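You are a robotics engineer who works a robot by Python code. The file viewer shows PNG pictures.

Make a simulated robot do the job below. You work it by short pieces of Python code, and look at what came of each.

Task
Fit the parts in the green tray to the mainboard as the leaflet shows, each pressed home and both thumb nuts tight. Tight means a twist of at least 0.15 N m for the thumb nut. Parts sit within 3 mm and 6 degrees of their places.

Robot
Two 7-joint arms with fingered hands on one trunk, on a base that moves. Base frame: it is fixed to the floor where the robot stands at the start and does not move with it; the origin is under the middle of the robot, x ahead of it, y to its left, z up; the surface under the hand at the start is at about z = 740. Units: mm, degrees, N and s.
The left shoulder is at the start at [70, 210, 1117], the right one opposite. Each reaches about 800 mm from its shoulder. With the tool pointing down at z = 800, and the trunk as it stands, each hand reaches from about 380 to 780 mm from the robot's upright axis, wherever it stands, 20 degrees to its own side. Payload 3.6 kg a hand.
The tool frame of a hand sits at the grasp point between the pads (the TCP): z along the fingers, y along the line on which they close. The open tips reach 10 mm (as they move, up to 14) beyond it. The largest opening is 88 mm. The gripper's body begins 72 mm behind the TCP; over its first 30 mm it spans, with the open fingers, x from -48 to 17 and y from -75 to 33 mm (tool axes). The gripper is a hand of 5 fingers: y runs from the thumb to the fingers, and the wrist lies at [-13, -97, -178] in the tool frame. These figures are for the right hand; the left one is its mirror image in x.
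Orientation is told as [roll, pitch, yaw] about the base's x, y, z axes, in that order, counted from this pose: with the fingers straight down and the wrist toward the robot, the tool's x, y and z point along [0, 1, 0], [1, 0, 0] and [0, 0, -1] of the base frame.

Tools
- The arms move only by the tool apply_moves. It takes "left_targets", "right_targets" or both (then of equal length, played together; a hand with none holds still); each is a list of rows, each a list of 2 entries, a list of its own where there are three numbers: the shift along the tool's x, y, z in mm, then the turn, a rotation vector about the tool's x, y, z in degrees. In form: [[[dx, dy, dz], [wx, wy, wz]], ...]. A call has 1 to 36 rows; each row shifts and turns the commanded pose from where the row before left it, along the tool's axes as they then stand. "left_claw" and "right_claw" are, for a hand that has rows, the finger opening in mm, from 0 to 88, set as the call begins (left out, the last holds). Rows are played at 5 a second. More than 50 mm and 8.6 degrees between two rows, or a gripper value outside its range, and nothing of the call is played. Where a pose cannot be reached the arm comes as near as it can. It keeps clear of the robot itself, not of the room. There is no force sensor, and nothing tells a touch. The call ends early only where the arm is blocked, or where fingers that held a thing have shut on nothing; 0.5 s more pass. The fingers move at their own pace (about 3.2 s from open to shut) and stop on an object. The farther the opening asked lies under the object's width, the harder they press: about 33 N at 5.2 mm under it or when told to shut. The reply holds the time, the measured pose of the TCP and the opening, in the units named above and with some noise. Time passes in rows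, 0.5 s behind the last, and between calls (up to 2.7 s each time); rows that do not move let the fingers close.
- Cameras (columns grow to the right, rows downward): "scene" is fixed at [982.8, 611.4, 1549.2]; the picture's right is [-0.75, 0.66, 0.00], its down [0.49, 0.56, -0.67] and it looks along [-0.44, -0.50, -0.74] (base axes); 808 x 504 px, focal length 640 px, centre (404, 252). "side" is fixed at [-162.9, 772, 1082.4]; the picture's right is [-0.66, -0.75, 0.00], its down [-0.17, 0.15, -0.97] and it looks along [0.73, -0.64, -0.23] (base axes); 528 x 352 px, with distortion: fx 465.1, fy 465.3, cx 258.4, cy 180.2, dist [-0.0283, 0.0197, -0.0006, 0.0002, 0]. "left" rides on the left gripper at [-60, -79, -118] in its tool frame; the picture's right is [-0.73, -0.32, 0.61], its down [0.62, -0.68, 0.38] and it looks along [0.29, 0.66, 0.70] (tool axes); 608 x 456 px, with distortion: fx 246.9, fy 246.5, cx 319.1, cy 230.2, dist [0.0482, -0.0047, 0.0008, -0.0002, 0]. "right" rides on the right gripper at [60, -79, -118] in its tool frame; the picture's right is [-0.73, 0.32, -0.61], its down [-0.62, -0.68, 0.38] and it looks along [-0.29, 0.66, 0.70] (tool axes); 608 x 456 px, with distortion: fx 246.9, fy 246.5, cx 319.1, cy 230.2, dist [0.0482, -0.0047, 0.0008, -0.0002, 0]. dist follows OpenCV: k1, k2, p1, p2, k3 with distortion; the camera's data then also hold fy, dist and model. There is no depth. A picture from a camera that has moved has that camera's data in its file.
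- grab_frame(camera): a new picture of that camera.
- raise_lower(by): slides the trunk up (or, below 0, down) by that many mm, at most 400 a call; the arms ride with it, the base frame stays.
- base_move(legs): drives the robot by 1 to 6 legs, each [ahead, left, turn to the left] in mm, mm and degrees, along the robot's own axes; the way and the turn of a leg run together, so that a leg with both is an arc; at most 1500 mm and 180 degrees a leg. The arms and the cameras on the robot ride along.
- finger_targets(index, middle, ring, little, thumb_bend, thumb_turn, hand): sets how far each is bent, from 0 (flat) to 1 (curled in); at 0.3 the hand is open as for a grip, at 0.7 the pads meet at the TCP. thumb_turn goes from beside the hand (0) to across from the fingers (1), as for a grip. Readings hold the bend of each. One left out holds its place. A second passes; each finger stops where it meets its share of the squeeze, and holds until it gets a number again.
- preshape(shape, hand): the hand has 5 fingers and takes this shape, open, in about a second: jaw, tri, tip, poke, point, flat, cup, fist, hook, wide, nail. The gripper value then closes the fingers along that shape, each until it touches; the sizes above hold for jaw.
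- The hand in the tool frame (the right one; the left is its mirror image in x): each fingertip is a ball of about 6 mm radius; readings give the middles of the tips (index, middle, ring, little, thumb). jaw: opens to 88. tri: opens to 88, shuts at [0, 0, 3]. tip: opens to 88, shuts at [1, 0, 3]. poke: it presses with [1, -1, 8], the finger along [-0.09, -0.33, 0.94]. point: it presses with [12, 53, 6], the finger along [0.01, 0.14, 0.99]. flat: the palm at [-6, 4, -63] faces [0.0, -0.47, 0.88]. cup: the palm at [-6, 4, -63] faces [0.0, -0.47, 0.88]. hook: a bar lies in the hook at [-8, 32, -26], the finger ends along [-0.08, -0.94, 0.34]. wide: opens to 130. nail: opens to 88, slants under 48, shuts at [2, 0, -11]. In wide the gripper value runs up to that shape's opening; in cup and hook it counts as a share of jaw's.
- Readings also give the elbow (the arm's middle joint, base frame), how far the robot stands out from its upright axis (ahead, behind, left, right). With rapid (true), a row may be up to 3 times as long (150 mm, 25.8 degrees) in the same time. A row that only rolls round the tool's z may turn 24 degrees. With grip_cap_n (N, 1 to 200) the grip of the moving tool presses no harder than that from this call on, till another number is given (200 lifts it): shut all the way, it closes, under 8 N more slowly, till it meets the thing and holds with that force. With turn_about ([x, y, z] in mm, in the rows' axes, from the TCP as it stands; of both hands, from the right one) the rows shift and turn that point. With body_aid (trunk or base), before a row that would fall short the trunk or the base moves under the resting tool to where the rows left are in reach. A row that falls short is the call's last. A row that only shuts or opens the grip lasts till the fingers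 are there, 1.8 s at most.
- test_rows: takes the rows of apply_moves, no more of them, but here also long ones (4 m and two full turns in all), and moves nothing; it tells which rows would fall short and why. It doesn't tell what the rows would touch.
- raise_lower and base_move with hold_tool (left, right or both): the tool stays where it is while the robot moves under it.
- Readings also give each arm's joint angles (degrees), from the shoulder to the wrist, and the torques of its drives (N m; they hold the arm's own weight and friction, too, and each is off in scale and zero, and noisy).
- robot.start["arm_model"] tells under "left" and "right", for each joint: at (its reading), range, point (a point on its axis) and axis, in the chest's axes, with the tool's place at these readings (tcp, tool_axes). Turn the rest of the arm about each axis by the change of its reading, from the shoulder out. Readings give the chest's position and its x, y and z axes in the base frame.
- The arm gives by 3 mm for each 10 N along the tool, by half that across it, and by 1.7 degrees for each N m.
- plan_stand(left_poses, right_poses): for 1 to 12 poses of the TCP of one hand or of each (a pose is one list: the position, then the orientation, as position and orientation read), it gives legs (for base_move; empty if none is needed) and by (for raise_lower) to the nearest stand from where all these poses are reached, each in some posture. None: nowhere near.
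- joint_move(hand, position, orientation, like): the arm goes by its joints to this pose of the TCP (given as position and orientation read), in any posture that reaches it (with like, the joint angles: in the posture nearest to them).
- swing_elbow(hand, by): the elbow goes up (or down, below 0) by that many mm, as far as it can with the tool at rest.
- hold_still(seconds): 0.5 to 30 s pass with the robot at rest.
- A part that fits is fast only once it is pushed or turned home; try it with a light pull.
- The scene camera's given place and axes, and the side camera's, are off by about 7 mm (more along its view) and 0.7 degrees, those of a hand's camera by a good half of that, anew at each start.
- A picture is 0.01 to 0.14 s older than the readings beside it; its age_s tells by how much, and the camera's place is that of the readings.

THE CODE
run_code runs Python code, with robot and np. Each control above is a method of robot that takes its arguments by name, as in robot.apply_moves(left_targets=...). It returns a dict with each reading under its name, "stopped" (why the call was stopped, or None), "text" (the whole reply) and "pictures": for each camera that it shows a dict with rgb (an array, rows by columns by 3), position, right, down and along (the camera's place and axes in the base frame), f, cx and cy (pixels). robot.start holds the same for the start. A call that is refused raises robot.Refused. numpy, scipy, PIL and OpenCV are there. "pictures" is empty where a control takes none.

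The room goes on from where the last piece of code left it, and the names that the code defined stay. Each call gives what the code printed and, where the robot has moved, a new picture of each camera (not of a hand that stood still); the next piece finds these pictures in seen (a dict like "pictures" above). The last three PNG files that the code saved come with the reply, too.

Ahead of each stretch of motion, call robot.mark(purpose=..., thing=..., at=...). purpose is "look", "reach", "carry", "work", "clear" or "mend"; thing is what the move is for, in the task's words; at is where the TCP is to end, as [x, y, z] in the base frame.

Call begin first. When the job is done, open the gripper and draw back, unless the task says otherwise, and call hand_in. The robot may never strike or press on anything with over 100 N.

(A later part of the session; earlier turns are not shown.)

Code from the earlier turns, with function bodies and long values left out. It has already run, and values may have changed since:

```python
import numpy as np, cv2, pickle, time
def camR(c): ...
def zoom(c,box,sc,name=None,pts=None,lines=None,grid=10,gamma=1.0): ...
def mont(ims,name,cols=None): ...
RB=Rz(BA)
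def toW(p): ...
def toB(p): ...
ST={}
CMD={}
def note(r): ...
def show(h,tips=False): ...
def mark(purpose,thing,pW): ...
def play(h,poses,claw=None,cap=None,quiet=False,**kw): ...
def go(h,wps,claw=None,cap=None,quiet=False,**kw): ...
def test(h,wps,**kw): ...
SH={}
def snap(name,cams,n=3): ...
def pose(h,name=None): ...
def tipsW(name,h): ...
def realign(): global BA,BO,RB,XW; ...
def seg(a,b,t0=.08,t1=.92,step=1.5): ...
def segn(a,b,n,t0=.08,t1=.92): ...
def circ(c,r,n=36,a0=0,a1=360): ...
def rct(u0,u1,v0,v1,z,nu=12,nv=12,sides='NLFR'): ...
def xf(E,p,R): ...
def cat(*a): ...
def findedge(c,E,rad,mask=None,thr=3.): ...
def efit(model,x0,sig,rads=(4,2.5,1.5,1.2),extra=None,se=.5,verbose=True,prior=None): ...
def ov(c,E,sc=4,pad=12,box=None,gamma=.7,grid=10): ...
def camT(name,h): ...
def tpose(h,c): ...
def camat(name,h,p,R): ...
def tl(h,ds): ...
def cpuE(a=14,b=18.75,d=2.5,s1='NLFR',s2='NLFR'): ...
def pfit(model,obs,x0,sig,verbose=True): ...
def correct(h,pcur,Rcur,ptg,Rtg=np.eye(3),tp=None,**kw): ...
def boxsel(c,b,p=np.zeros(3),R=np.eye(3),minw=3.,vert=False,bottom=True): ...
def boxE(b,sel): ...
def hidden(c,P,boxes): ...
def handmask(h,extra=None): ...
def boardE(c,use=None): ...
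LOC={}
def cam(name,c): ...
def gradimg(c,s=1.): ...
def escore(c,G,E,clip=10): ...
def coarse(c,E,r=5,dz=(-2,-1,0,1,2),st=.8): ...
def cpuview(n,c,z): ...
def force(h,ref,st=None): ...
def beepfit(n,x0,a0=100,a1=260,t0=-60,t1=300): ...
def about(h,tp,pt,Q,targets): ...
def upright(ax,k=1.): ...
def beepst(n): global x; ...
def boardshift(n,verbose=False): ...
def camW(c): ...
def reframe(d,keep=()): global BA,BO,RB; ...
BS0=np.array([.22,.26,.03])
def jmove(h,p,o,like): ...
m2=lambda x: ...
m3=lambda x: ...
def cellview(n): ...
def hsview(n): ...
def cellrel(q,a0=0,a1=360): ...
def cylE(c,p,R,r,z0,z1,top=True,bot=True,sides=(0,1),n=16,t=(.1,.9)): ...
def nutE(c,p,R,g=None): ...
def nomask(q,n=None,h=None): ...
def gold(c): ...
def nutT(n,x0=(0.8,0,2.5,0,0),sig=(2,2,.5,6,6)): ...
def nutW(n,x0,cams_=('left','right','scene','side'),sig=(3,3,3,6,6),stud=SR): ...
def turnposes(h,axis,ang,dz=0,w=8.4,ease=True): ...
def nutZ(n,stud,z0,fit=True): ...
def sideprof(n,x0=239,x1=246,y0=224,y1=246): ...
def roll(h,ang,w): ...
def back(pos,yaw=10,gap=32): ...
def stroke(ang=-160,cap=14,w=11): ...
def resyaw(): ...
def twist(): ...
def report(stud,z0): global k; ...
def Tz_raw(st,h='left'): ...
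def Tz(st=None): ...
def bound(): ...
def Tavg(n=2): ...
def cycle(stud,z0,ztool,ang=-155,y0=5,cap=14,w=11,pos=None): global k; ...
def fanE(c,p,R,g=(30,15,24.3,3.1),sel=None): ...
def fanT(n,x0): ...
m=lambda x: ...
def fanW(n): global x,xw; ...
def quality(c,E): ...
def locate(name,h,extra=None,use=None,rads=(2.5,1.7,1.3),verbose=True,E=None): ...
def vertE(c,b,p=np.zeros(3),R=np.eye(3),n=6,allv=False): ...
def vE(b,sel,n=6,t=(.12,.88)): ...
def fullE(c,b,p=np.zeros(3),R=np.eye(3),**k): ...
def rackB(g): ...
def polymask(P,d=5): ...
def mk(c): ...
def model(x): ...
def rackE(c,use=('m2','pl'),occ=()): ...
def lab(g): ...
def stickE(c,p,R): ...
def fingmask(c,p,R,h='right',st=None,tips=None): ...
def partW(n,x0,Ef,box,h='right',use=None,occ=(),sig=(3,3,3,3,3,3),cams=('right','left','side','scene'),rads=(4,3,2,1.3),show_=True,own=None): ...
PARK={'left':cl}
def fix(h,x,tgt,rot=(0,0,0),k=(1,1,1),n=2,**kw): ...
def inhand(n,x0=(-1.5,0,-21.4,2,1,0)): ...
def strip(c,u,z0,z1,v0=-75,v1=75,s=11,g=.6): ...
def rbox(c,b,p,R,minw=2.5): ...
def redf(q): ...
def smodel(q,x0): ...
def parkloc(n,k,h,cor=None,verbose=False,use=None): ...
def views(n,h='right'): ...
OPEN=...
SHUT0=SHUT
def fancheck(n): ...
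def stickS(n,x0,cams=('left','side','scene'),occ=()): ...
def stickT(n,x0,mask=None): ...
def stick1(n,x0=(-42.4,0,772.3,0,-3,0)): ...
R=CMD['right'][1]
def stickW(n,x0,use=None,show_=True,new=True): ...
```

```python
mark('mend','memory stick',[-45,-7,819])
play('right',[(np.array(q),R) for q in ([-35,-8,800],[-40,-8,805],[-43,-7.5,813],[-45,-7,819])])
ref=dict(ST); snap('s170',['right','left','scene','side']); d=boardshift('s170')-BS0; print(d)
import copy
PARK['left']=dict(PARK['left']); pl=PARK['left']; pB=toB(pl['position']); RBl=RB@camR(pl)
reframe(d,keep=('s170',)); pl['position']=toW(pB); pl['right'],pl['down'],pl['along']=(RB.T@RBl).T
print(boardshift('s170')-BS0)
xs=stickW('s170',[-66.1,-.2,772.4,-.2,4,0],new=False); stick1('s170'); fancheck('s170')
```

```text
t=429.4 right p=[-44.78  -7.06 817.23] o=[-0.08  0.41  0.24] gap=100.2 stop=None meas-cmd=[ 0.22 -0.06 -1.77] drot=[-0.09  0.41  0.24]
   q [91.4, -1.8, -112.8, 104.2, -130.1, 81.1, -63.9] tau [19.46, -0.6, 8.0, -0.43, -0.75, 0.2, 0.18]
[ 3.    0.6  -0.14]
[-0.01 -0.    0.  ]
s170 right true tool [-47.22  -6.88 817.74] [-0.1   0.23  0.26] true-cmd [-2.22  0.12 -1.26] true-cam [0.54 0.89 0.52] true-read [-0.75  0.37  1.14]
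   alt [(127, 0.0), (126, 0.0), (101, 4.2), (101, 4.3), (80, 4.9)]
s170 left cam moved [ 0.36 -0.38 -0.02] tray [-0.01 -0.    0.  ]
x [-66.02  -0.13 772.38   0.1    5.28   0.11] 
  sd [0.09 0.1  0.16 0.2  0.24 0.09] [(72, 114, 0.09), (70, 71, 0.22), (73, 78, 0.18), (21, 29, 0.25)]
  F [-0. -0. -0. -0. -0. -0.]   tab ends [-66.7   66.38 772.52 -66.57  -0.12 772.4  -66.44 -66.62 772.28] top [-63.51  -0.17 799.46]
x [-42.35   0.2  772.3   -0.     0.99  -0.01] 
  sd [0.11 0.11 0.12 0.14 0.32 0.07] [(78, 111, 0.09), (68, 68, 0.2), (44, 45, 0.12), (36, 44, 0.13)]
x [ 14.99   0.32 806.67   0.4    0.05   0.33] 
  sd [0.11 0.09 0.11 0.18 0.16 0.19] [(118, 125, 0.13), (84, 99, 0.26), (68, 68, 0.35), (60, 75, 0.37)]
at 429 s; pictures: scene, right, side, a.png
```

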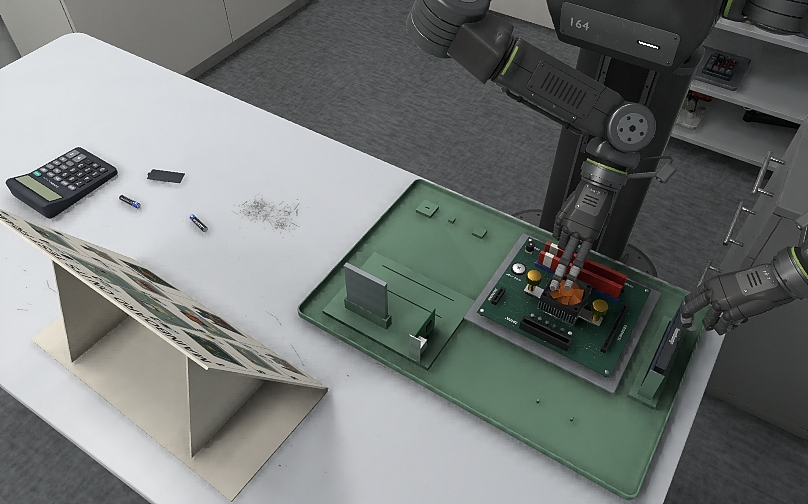

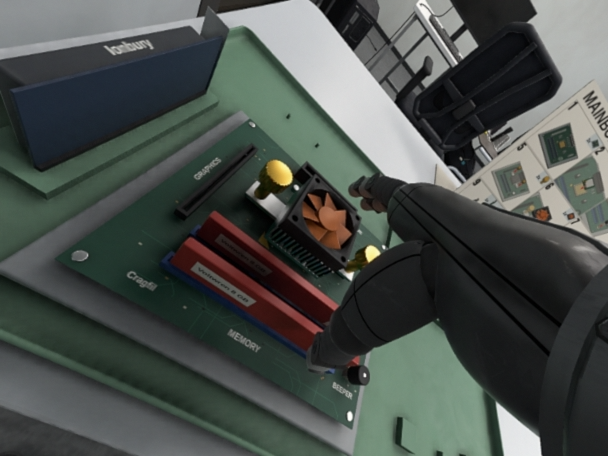

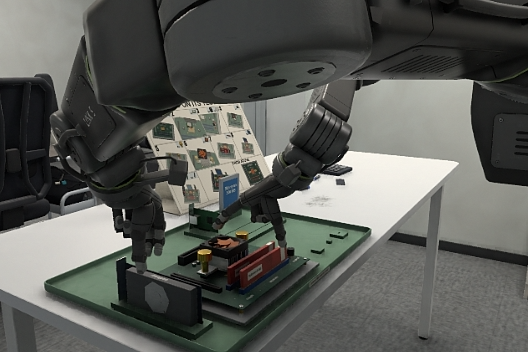

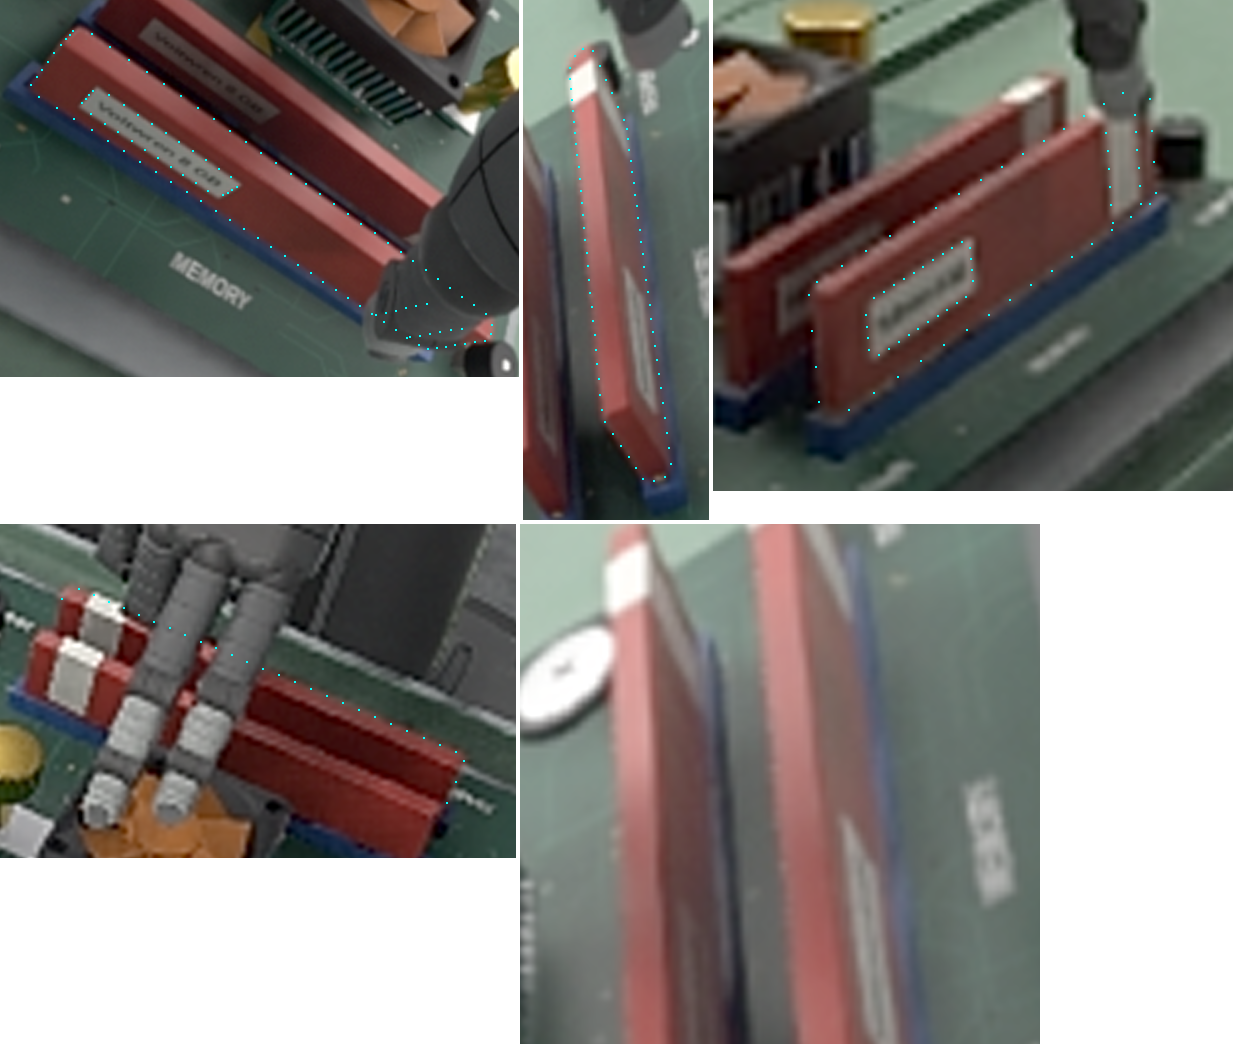

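```python
p,R_=tpose('right',LOC['s170','right']); th=p+R_@np.array(ST['right_fingertips'][4]); print('thumb',th,ST['right_fingertips'],CMD['right'][0])
off=CMD['right'][0]-th; R=CMD['right'][1]
mark('mend','memory stick',np.array([-58,-12,801.5])+off)
play('right',[(np.array(q)+off,R) for q in ([-72,-12,814],[-55,-12,811],[-52.5,-12,806],[-52.5,-12,801.5])])
snap('s171',['right','left','scene','side']); c=locate('s171','right'); p,R_=tpose('right',c); th=p+R_@np.array(ST['right_fingertips'][4]); print('thumb',th,force('right',ref))
mont([zoom(SH['s171']['left'],(370,30,470,180),5,grid=0,gamma=.6),zoom(SH['s171']['side'],(210,210,310,300),7,grid=0,gamma=.6)],'a.png',2)
```

```text
thumb [-81.95 -22.13 818.01] [[8.9, 76.0, -15.6], [-8.9, 82.9, -9.4], [-21.2, -5.8, -47.0], [-31.5, -6.2, -52.9], [-15.1, -34.8, -0.1]] [-47.98  -7.71 819.  ]
t=430.6 right p=[-19.09   3.9  799.75] o=[0.01 0.54 0.56] gap=100.0 stop=None meas-cmd=[-0.57  1.47 -2.74] drot=[0.01 0.54 0.43]
   q [83.7, -1.8, -108.9, 95.3, -135.1, 80.8, -72.2] tau [19.25, -1.29, 6.91, -0.41, -0.98, -0.01, 0.23]
s171 right true tool [-18.19   4.85 801.47] [-0.41  0.35  0.17] true-cmd [ 0.33  2.43 -1.02] true-cam [0.9  0.95 1.72] true-read [-0.29  0.82  0.17]
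   alt [(107, 0.0), (106, 0.5), (102, 0.2), (85, 2.4), (81, 3.2)]
thumb [-52.94 -10.36 801.89] [-1.62 -1.84  3.24  0.02  0.11  0.01]
at 431 s; pictures: scene, right, side, a.png
```

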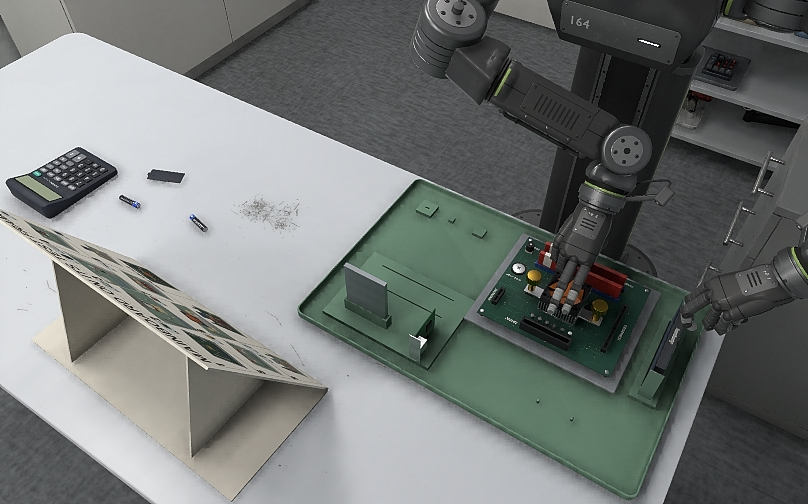

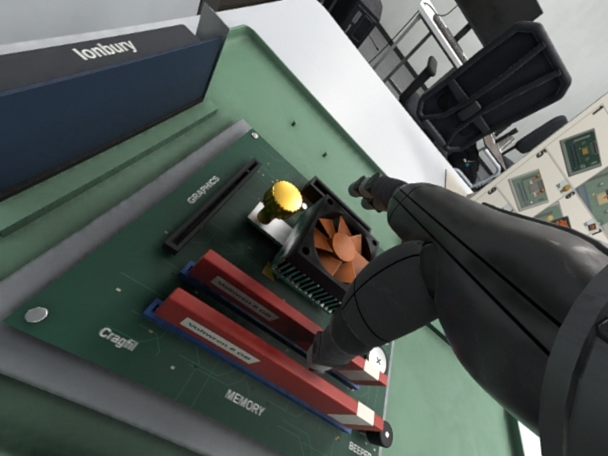

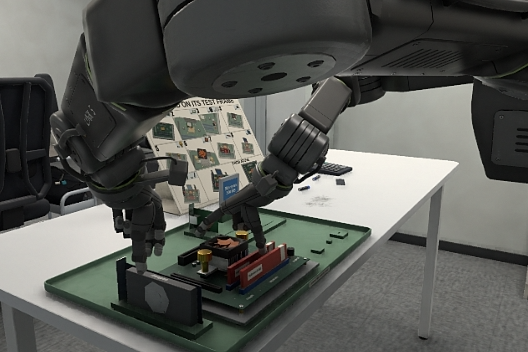

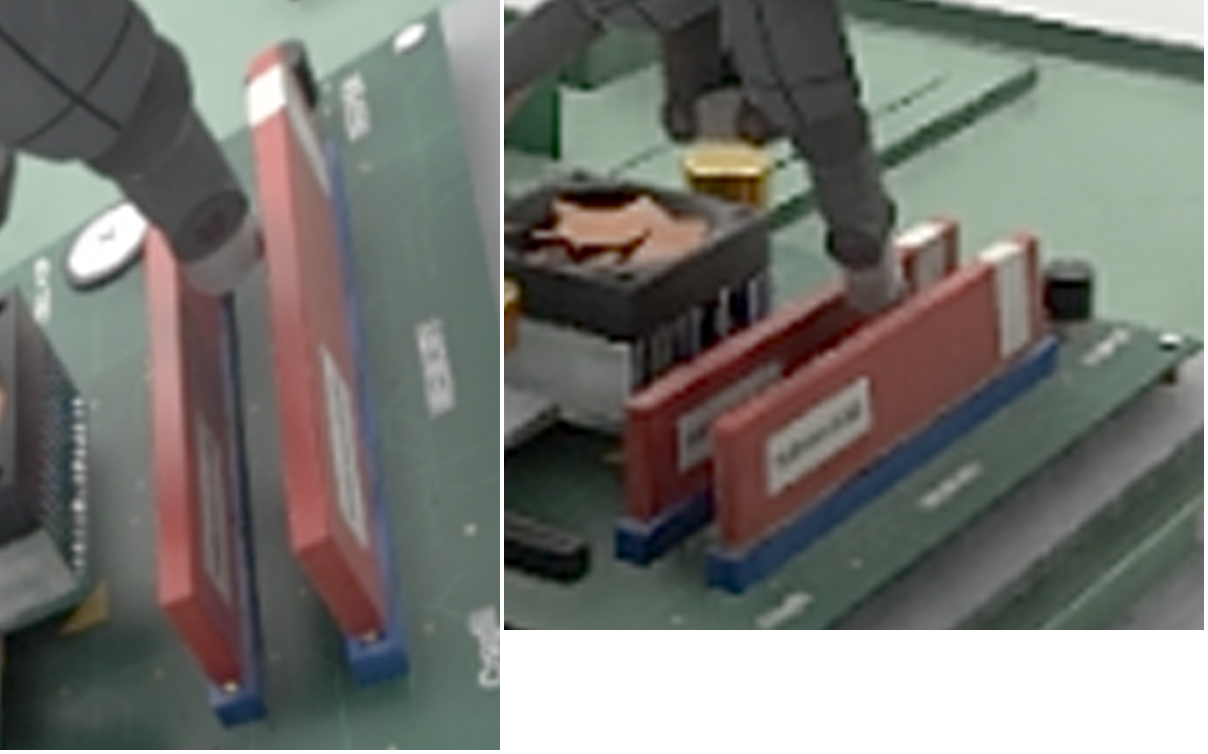

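```python
p,R=CMD['right']
play('right',[(p+[-3.3,0,-1],R),(p+[-6.2,0,-1],R)])
xs=stickW('s172',[-66.3,-.2,772.3,0,1,0]); stick1('s172',(-42.4,0,772.3,0,0,0))
```

```text
t=431.6 right p=[-25.86   2.66 798.44] o=[-0.13  0.44  0.51] gap=96.2 stop=None meas-cmd=[-1.13  0.23 -3.05] drot=[-0.13  0.43  0.37]
   q [83.5, -1.7, -109.3, 96.6, -135.6, 81.5, -71.0] tau [20.06, -0.94, 7.52, -0.7, -0.8, 0.14, 0.15]
s172 right true tool [-25.04   3.42 799.48] [-0.24  0.33  0.23] true-cmd [-0.31  0.99 -2.01] true-cam [0.82 0.76 1.05] true-read [0.46 0.38 0.78]
   alt [(97, 0.0), (97, 0.0), (80, 2.1), (77, 2.8), (68, 4.7)]
s172 left cam moved [ 0.42 -0.31 -0.21] tray [-0.1   0.    0.02]
x [-66.58  -0.15 772.61  -0.21  -2.24  -0.04] 
  sd [0.06 0.11 0.14 0.17 0.18 0.06] [(67, 77, 0.13), (56, 71, 0.24), (75, 77, 0.16), (15, 30, 0.15)]
  F [-0.62 -0.52  1.02  0.03  0.02 -0.03]   tab ends [-66.29  66.33 772.37 -66.34  -0.17 772.62 -66.4  -66.67 772.86] top [-67.64  -0.05 799.79]
x [-42.23   0.1  772.32   0.     0.69   0.02] 
  sd [0.11 0.12 0.16 0.17 0.31 0.07] [(41, 75, 0.11), (52, 68, 0.17), (38, 45, 0.16), (32, 44, 0.13)]
at 432 s; pictures: scene, right, side, a.png
```

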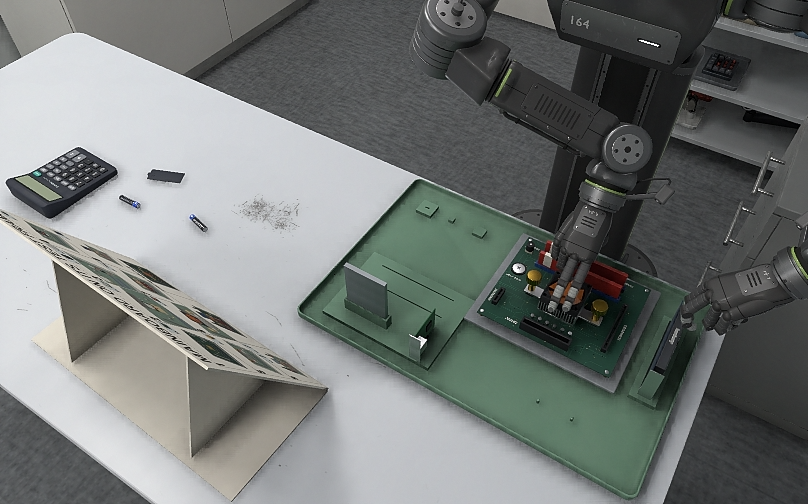

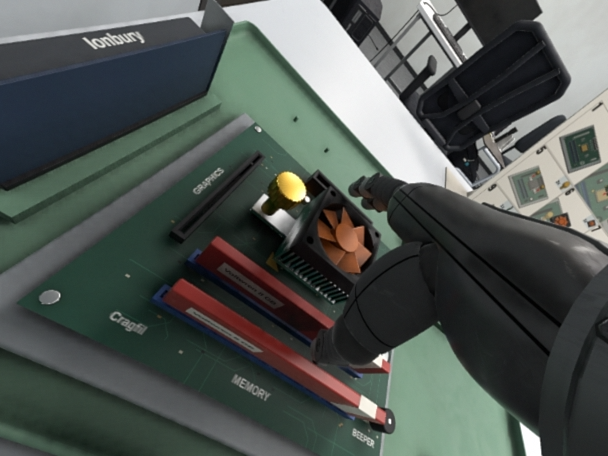

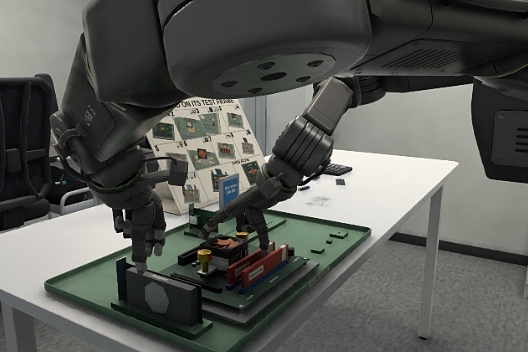

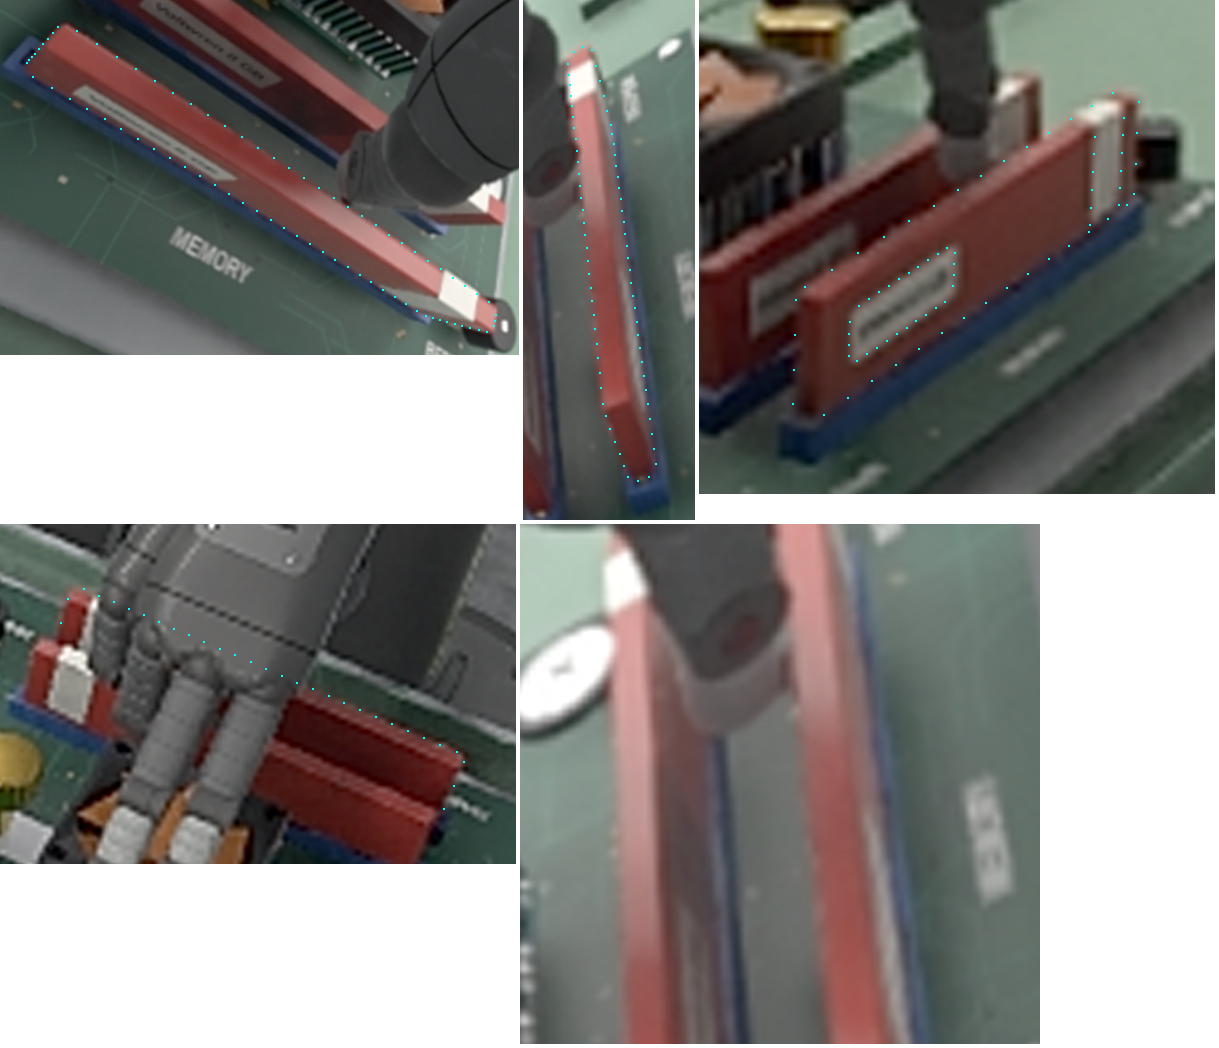

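```python
test('right',[([-25,2,815],None),([-66,-8,822],[0,-12,0])])
mark('work','memory stick',[-66,-8,812])
go('right',[([-24,2,818],None),([-66,-8,823],[0,-12,0])],v=20,w=4,rnd=8,quiet=True)
note(robot.preshape(shape='poke',hand='right'))
go('right',[([-66.5,-8,813],None)],n=2); ref=dict(ST); print(ST['right_fingertips'],ST['right_bend'])
SHUT=SHUT0|OPEN
xs=stickW('s173',[-66.5,-.2,772.4,0,-2,0])
p,R_=tpose('right',LOC['s173','right']); print('tips',p+np.array(ST['right_fingertips'])@R_.T)
```

```text
every row is in reach
right fingertips at the last pose, as now bent (base frame): [[414.0, 332.0, 851.0], [427.0, 318.0, 848.0], [339.0, 279.0, 865.0], [341.0, 269.0, 871.0], [323.0, 280.0, 815.0]]
t=435.8 right p=[-66.21  -8.29 812.54] o=[ -0.26 -11.63   0.41] gap=0.0 stop=None meas-cmd=[ 0.29 -0.29 -0.46] drot=[-0.25  0.37  0.36]
   q [102.5, -14.6, -127.1, 109.4, -132.3, 80.7, -41.1] tau [16.42, 0.22, 5.55, -1.84, -0.84, 0.43, 0.15]
[[1.8, 1.3, 3.4], [-7.4, -2.9, -39.3], [-20.8, -5.7, -46.0], [-31.1, -7.6, -53.5], [5.1, -2.2, -35.2]] [0.71, 0.93, 0.95, 0.96, 1.0, 1.0]
s173 right true tool [-65.69  -7.09 812.74] [ -0.4  -11.79   0.3 ] true-cmd [ 0.81  0.91 -0.26] true-cam [0.52 1.21 0.2 ] true-read [-0.6   1.44  1.14]
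   alt [(118, 0.0), (117, 0.0), (117, 0.0), (93, 2.1), (66, 4.1)]
s173 left cam moved [ 0.36 -0.32 -0.12] tray [-0.12  0.01  0.01]
x [-66.39  -0.15 772.25   0.05  -2.35  -0.02] 
  sd [0.09 0.1  0.12 0.18 0.25 0.1 ] [(81, 116, 0.08), (52, 72, 0.15), (76, 77, 0.14), (27, 30, 0.1)]
  F [-0. -0. -0. -0. -0. -0.]   tab ends [-66.13  66.35 772.31 -66.14  -0.15 772.26 -66.16 -66.65 772.21] top [-67.5   -0.17 799.43]
tips [[-63.73  -5.3  809.67]
 [-76.53 -14.27 850.67]
 [-80.59 -27.64 856.75]
 [-83.94 -37.91 863.77]
 [-75.06  -1.79 846.71]]
at 436 s; pictures: scene, right, side, a.png
```

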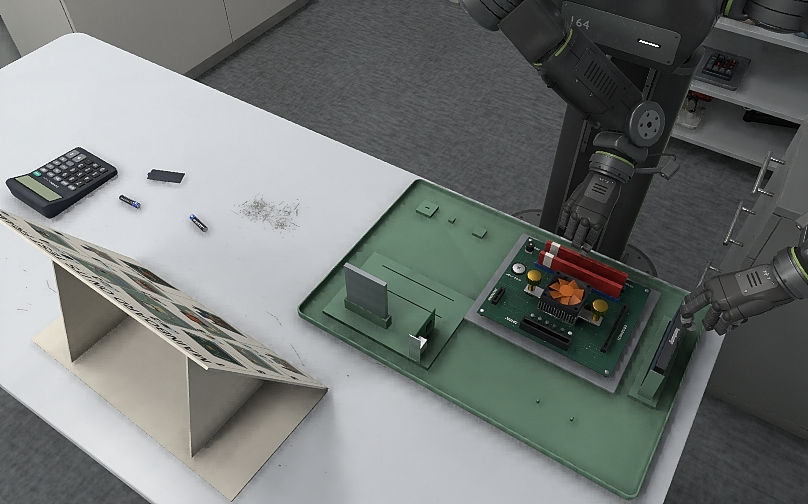

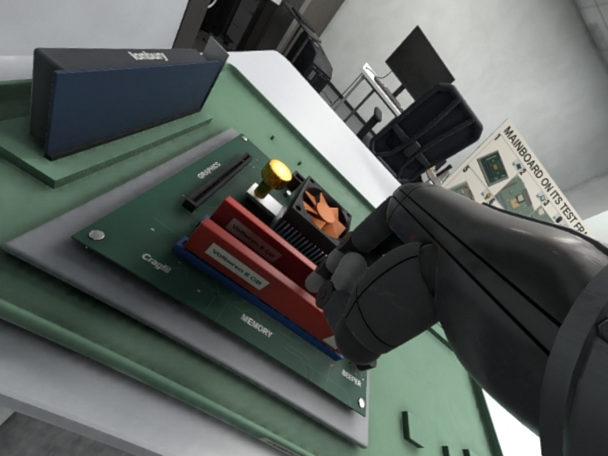

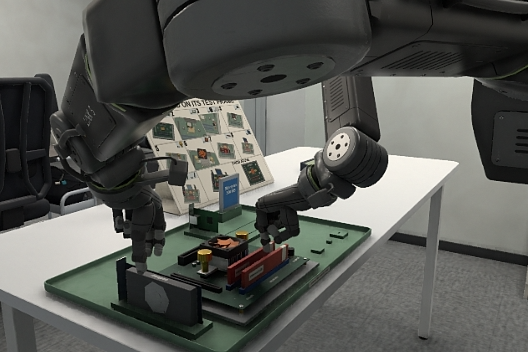

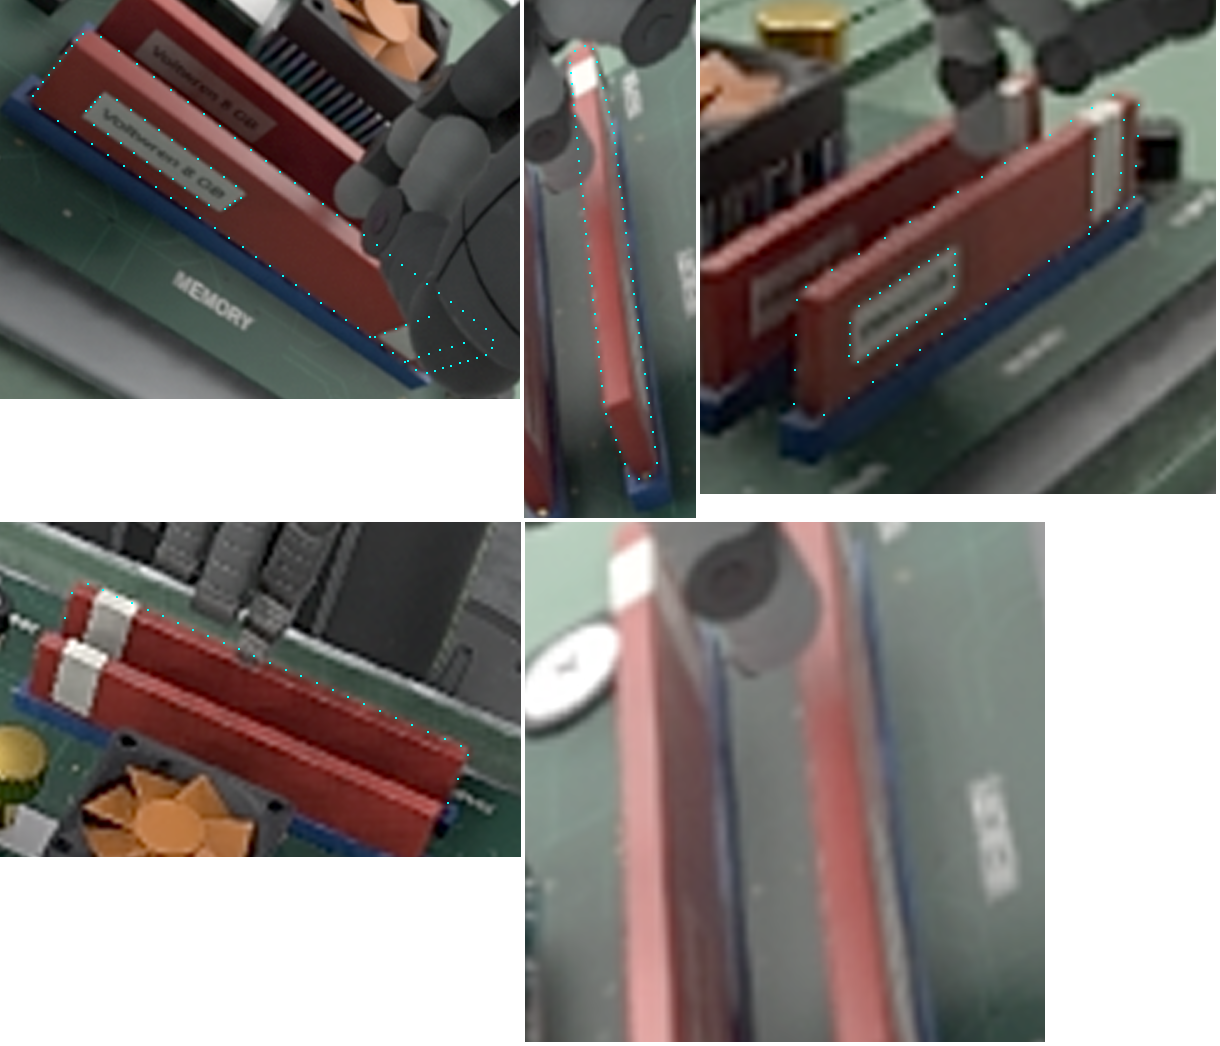

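```python
R=CMD['right'][1]
play('right',[(np.array(q),R) for q in ([-70,-8,810.5],[-70,-8,807.5],[-69,-8,804.5],[-68.3,-8,801.5])]); print(ST['right_fingertips'][0])
xs=stickW('s174',[-66.4,-.2,772.3,0,0,0])
```

```text
t=436.9 right p=[-67.03  -7.34 804.52] o=[ -0.23 -11.86   0.56] gap=0.0 stop=None meas-cmd=[1.27 0.66 3.02] drot=[-0.23  0.14  0.51]
   q [101.3, -15.4, -128.0, 108.6, -133.2, 80.8, -40.4] tau [10.66, -0.02, 3.05, 0.38, 0.45, -0.79, 0.08]
[1.6, -0.1, 2.9]
s174 right true tool [-67.57  -5.94 805.42] [ -0.31 -12.04   0.32] true-cmd [0.73 2.06 3.92] true-cam [-0.54  1.41  0.9 ] true-read [-0.13  0.33  0.62]
   alt [(110, 0.0), (109, 0.0), (109, 0.0), (69, 6.1), (63, 4.1)]
s174 left cam moved [ 0.04 -0.38  0.22] tray [-0.12  0.04  0.01]
x [-66.35  -0.19 772.2   -0.07  -2.63  -0.03] 
  sd [0.1  0.1  0.15 0.22 0.27 0.12] [(69, 117, 0.07), (45, 70, 0.14), (70, 77, 0.14), (25, 30, 0.18)]
  F [ 1.52  0.95 12.15 -0.08  0.01  0.03]   tab ends [-66.04  66.31 772.13 -66.08  -0.19 772.2  -66.11 -66.69 772.28] top [-67.6   -0.15 799.37]
at 437 s; pictures: scene, right, side, a.png
```

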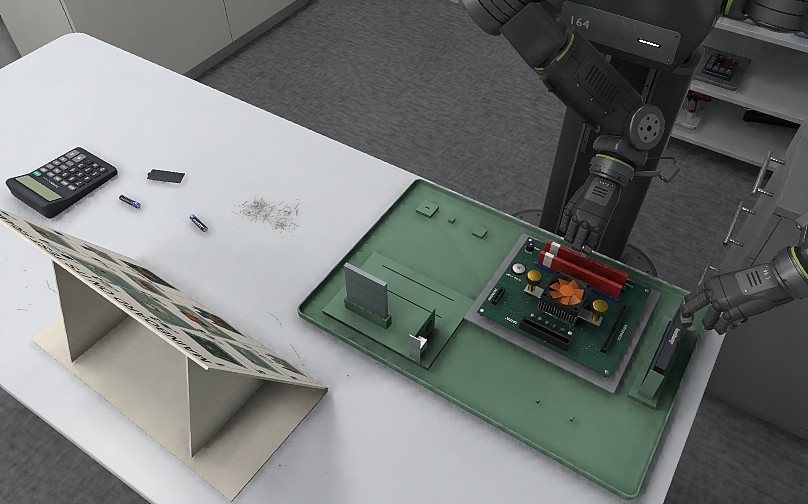

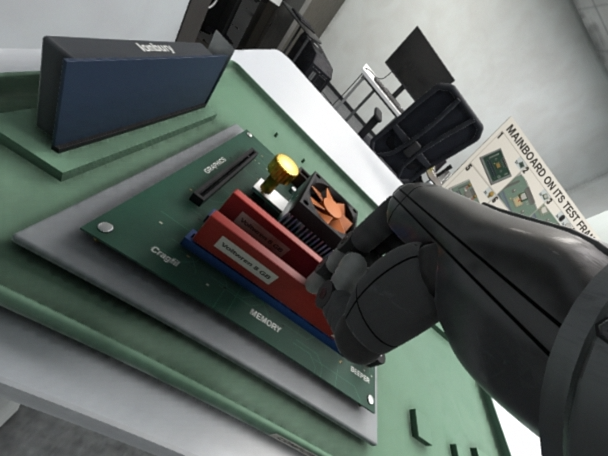

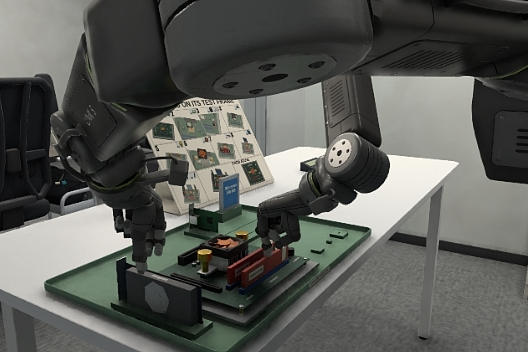

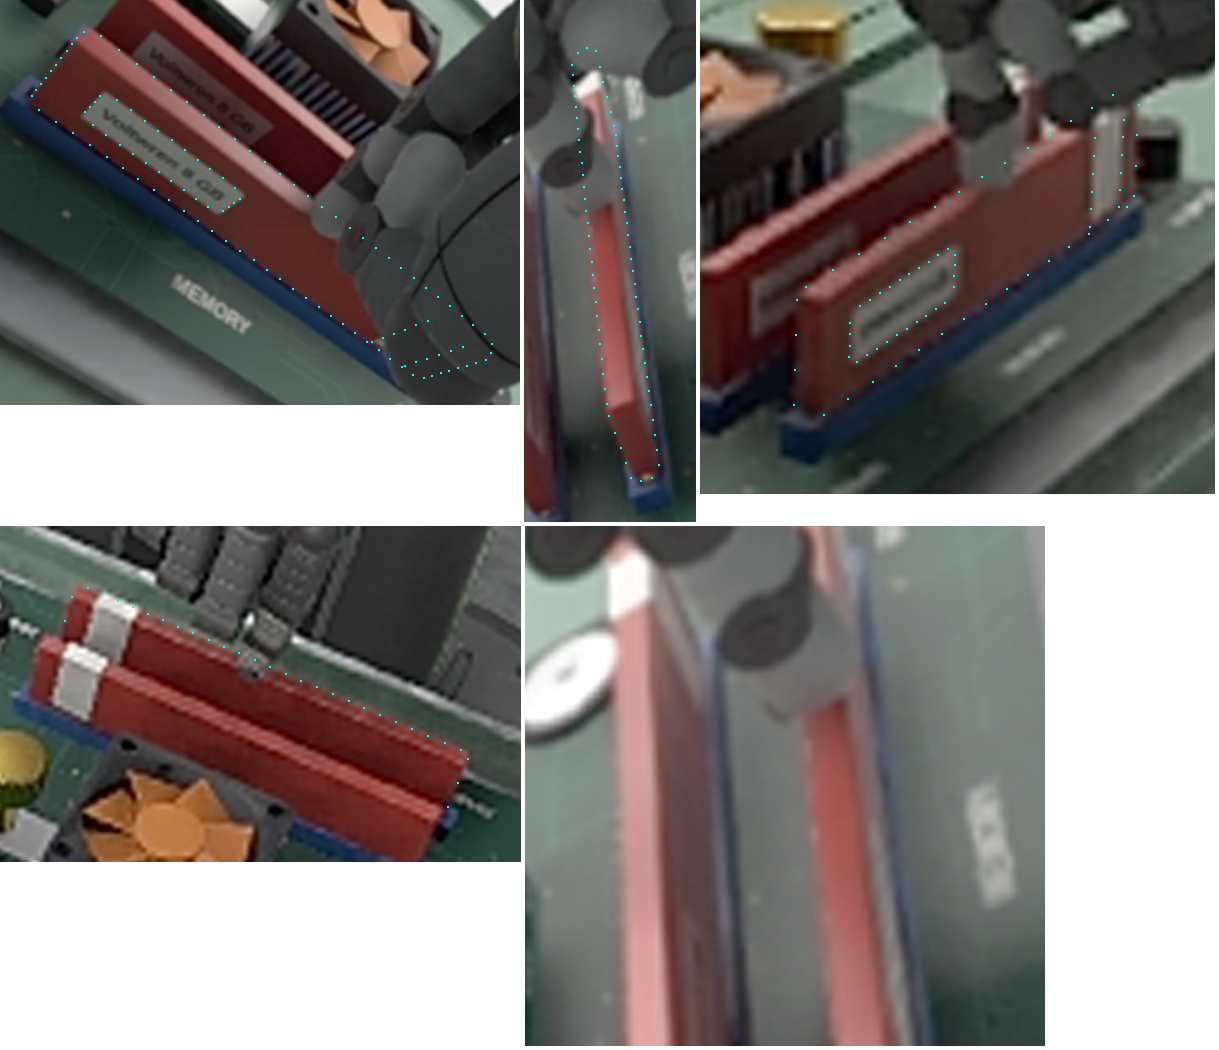

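```python
play('right',[(np.array(q),R) for q in ([-67.2,-8,799.5],[-66.4,-8,797.5],[-65.8,-8,795.5])]); print(ST['right_fingertips'][0])
xs=stickW('s175',[-66.4,-.2,772.2,0,0,0])
```

```text
t=438.1 right p=[-64.83  -7.53 803.11] o=[  0.01 -11.94   0.42] gap=0.0 stop=None meas-cmd=[0.97 0.47 7.61] drot=[0.01 0.06 0.42]
   q [99.9, -14.7, -128.0, 107.8, -134.4, 81.1, -41.2] tau [3.87, -1.46, -0.38, 2.13, 2.42, -2.31, 0.08]
[3.4, -2.6, 1.1]
s175 right true tool [-65.03  -6.4  804.48] [ -0.11 -12.19   0.23] true-cmd [0.77 1.6  8.98] true-cam [-0.2   1.13  1.37] true-read [-0.34  1.83  0.18]
   alt [(108, 0.0), (108, 0.0), (108, 0.0), (71, 6.1), (47, 8.1)]
s175 left cam moved [-0.42 -0.61  0.14] tray [-0.18  0.08  0.02]
x [-66.58  -0.24 772.19  -0.06  -6.08  -0.09] 
  sd [0.11 0.1  0.16 0.24 0.27 0.13] [(70, 117, 0.05), (43, 70, 0.23), (69, 77, 0.21), (24, 30, 0.32)]
  F [ 3.94  2.06 28.09 -0.17  0.01  0.21]   tab ends [-65.84  66.25 772.16 -65.95  -0.25 772.23 -66.05 -66.75 772.3 ] top [-69.46  -0.21 799.24]
at 438 s; pictures: scene, side, a.png
```

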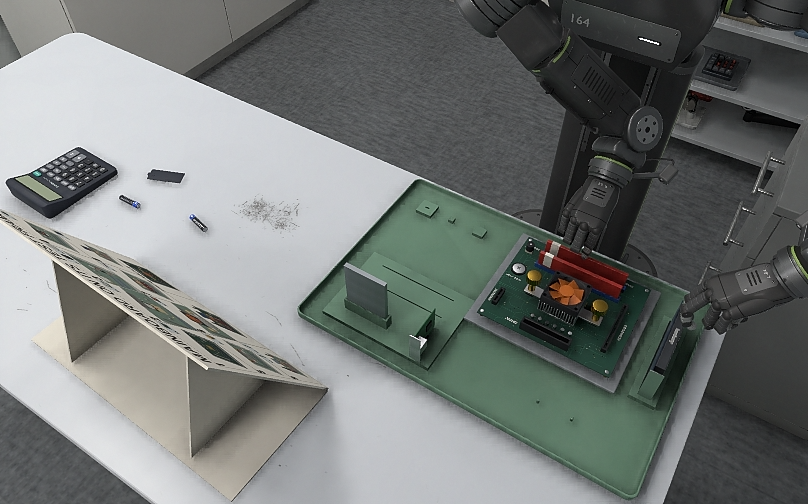

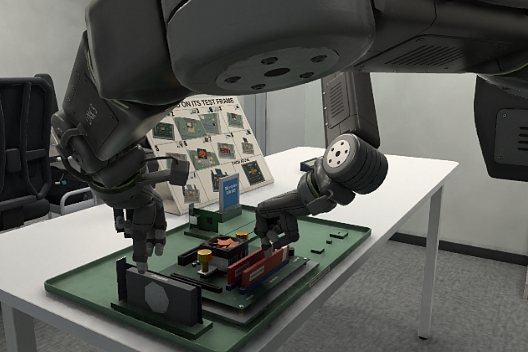

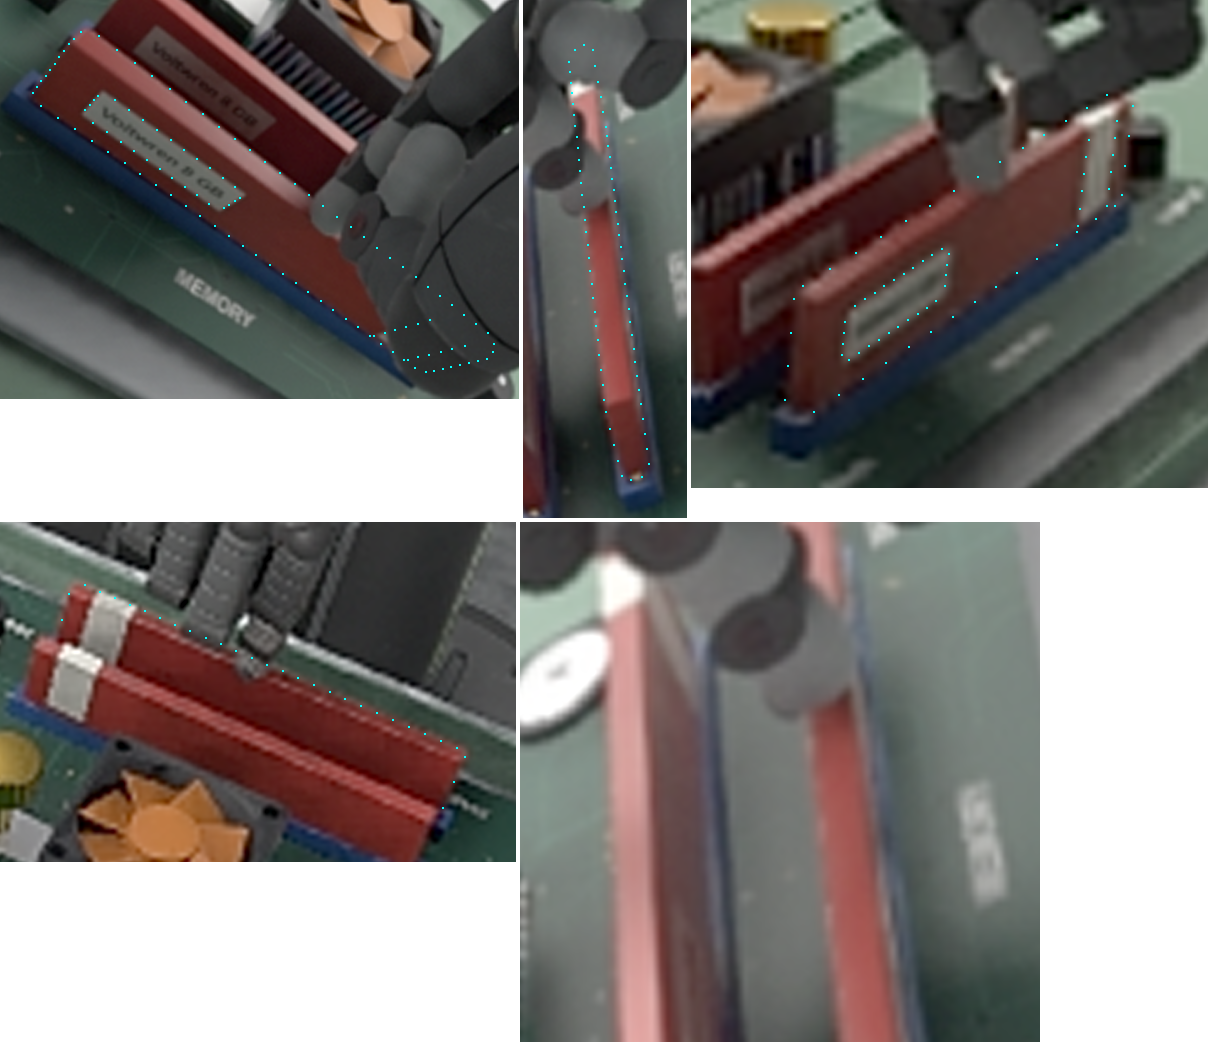

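```python
mark('clear','memory stick',[-68.3,-8,812])
play('right',[(np.array(q),R) for q in ([-66,-8,799],[-66.9,-8,802.5],[-68,-8,805.5],[-68.3,-8,808],[-68.3,-8,812])]); print(ST['right_fingertips'][0])
xs=stickW('s176',[-66.4,-.2,772.2,0,0,0]); stick1('s176',(-42.4,0,772.3,0,0,0))
```

```text
t=439.8 right p=[-68.26  -8.78 810.22] o=[ -0.12 -11.59   0.4 ] gap=0.0 stop=None meas-cmd=[ 0.04 -0.78 -1.78] drot=[-0.11  0.41  0.38]
   q [102.3, -14.8, -127.2, 109.7, -132.6, 81.1, -40.5] tau [17.65, -0.09, 5.77, -1.59, -0.65, 0.37, 0.31]
[2.3, -0.8, 1.7]
s176 right true tool [-67.88  -7.07 811.28] [ -0.24 -11.88   0.23] true-cmd [ 0.42  0.93 -0.72] true-cam [0.38 1.71 1.06] true-read [-0.74  0.65  0.58]
   alt [(119, 0.0), (119, 0.0), (119, 0.0), (73, 4.9), (67, 4.2)]
s176 left cam moved [ 0.24 -0.21  0.1 ] tray [-0.33  0.01  0.04]
x [-66.05  -0.19 772.11   0.04   2.93   0.11] 
  sd [0.11 0.1  0.12 0.18 0.3  0.11] [(76, 116, 0.08), (48, 70, 0.16), (72, 77, 0.16), (29, 30, 0.13)]
  F [ 1.35  0.38 -1.06 -0.1  -0.04  0.12]   tab ends [-66.48  66.31 772.17 -66.36  -0.19 772.12 -66.23 -66.69 772.07] top [-64.66  -0.21 799.27]
x [-42.55   0.18 772.25   0.04   1.3    0.03] 
  sd [0.15 0.11 0.12 0.16 0.41 0.08] [(35, 63, 0.07), (58, 68, 0.27), (34, 45, 0.14), (44, 44, 0.12)]
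at 440 s; pictures: scene, right, side, a.png
```

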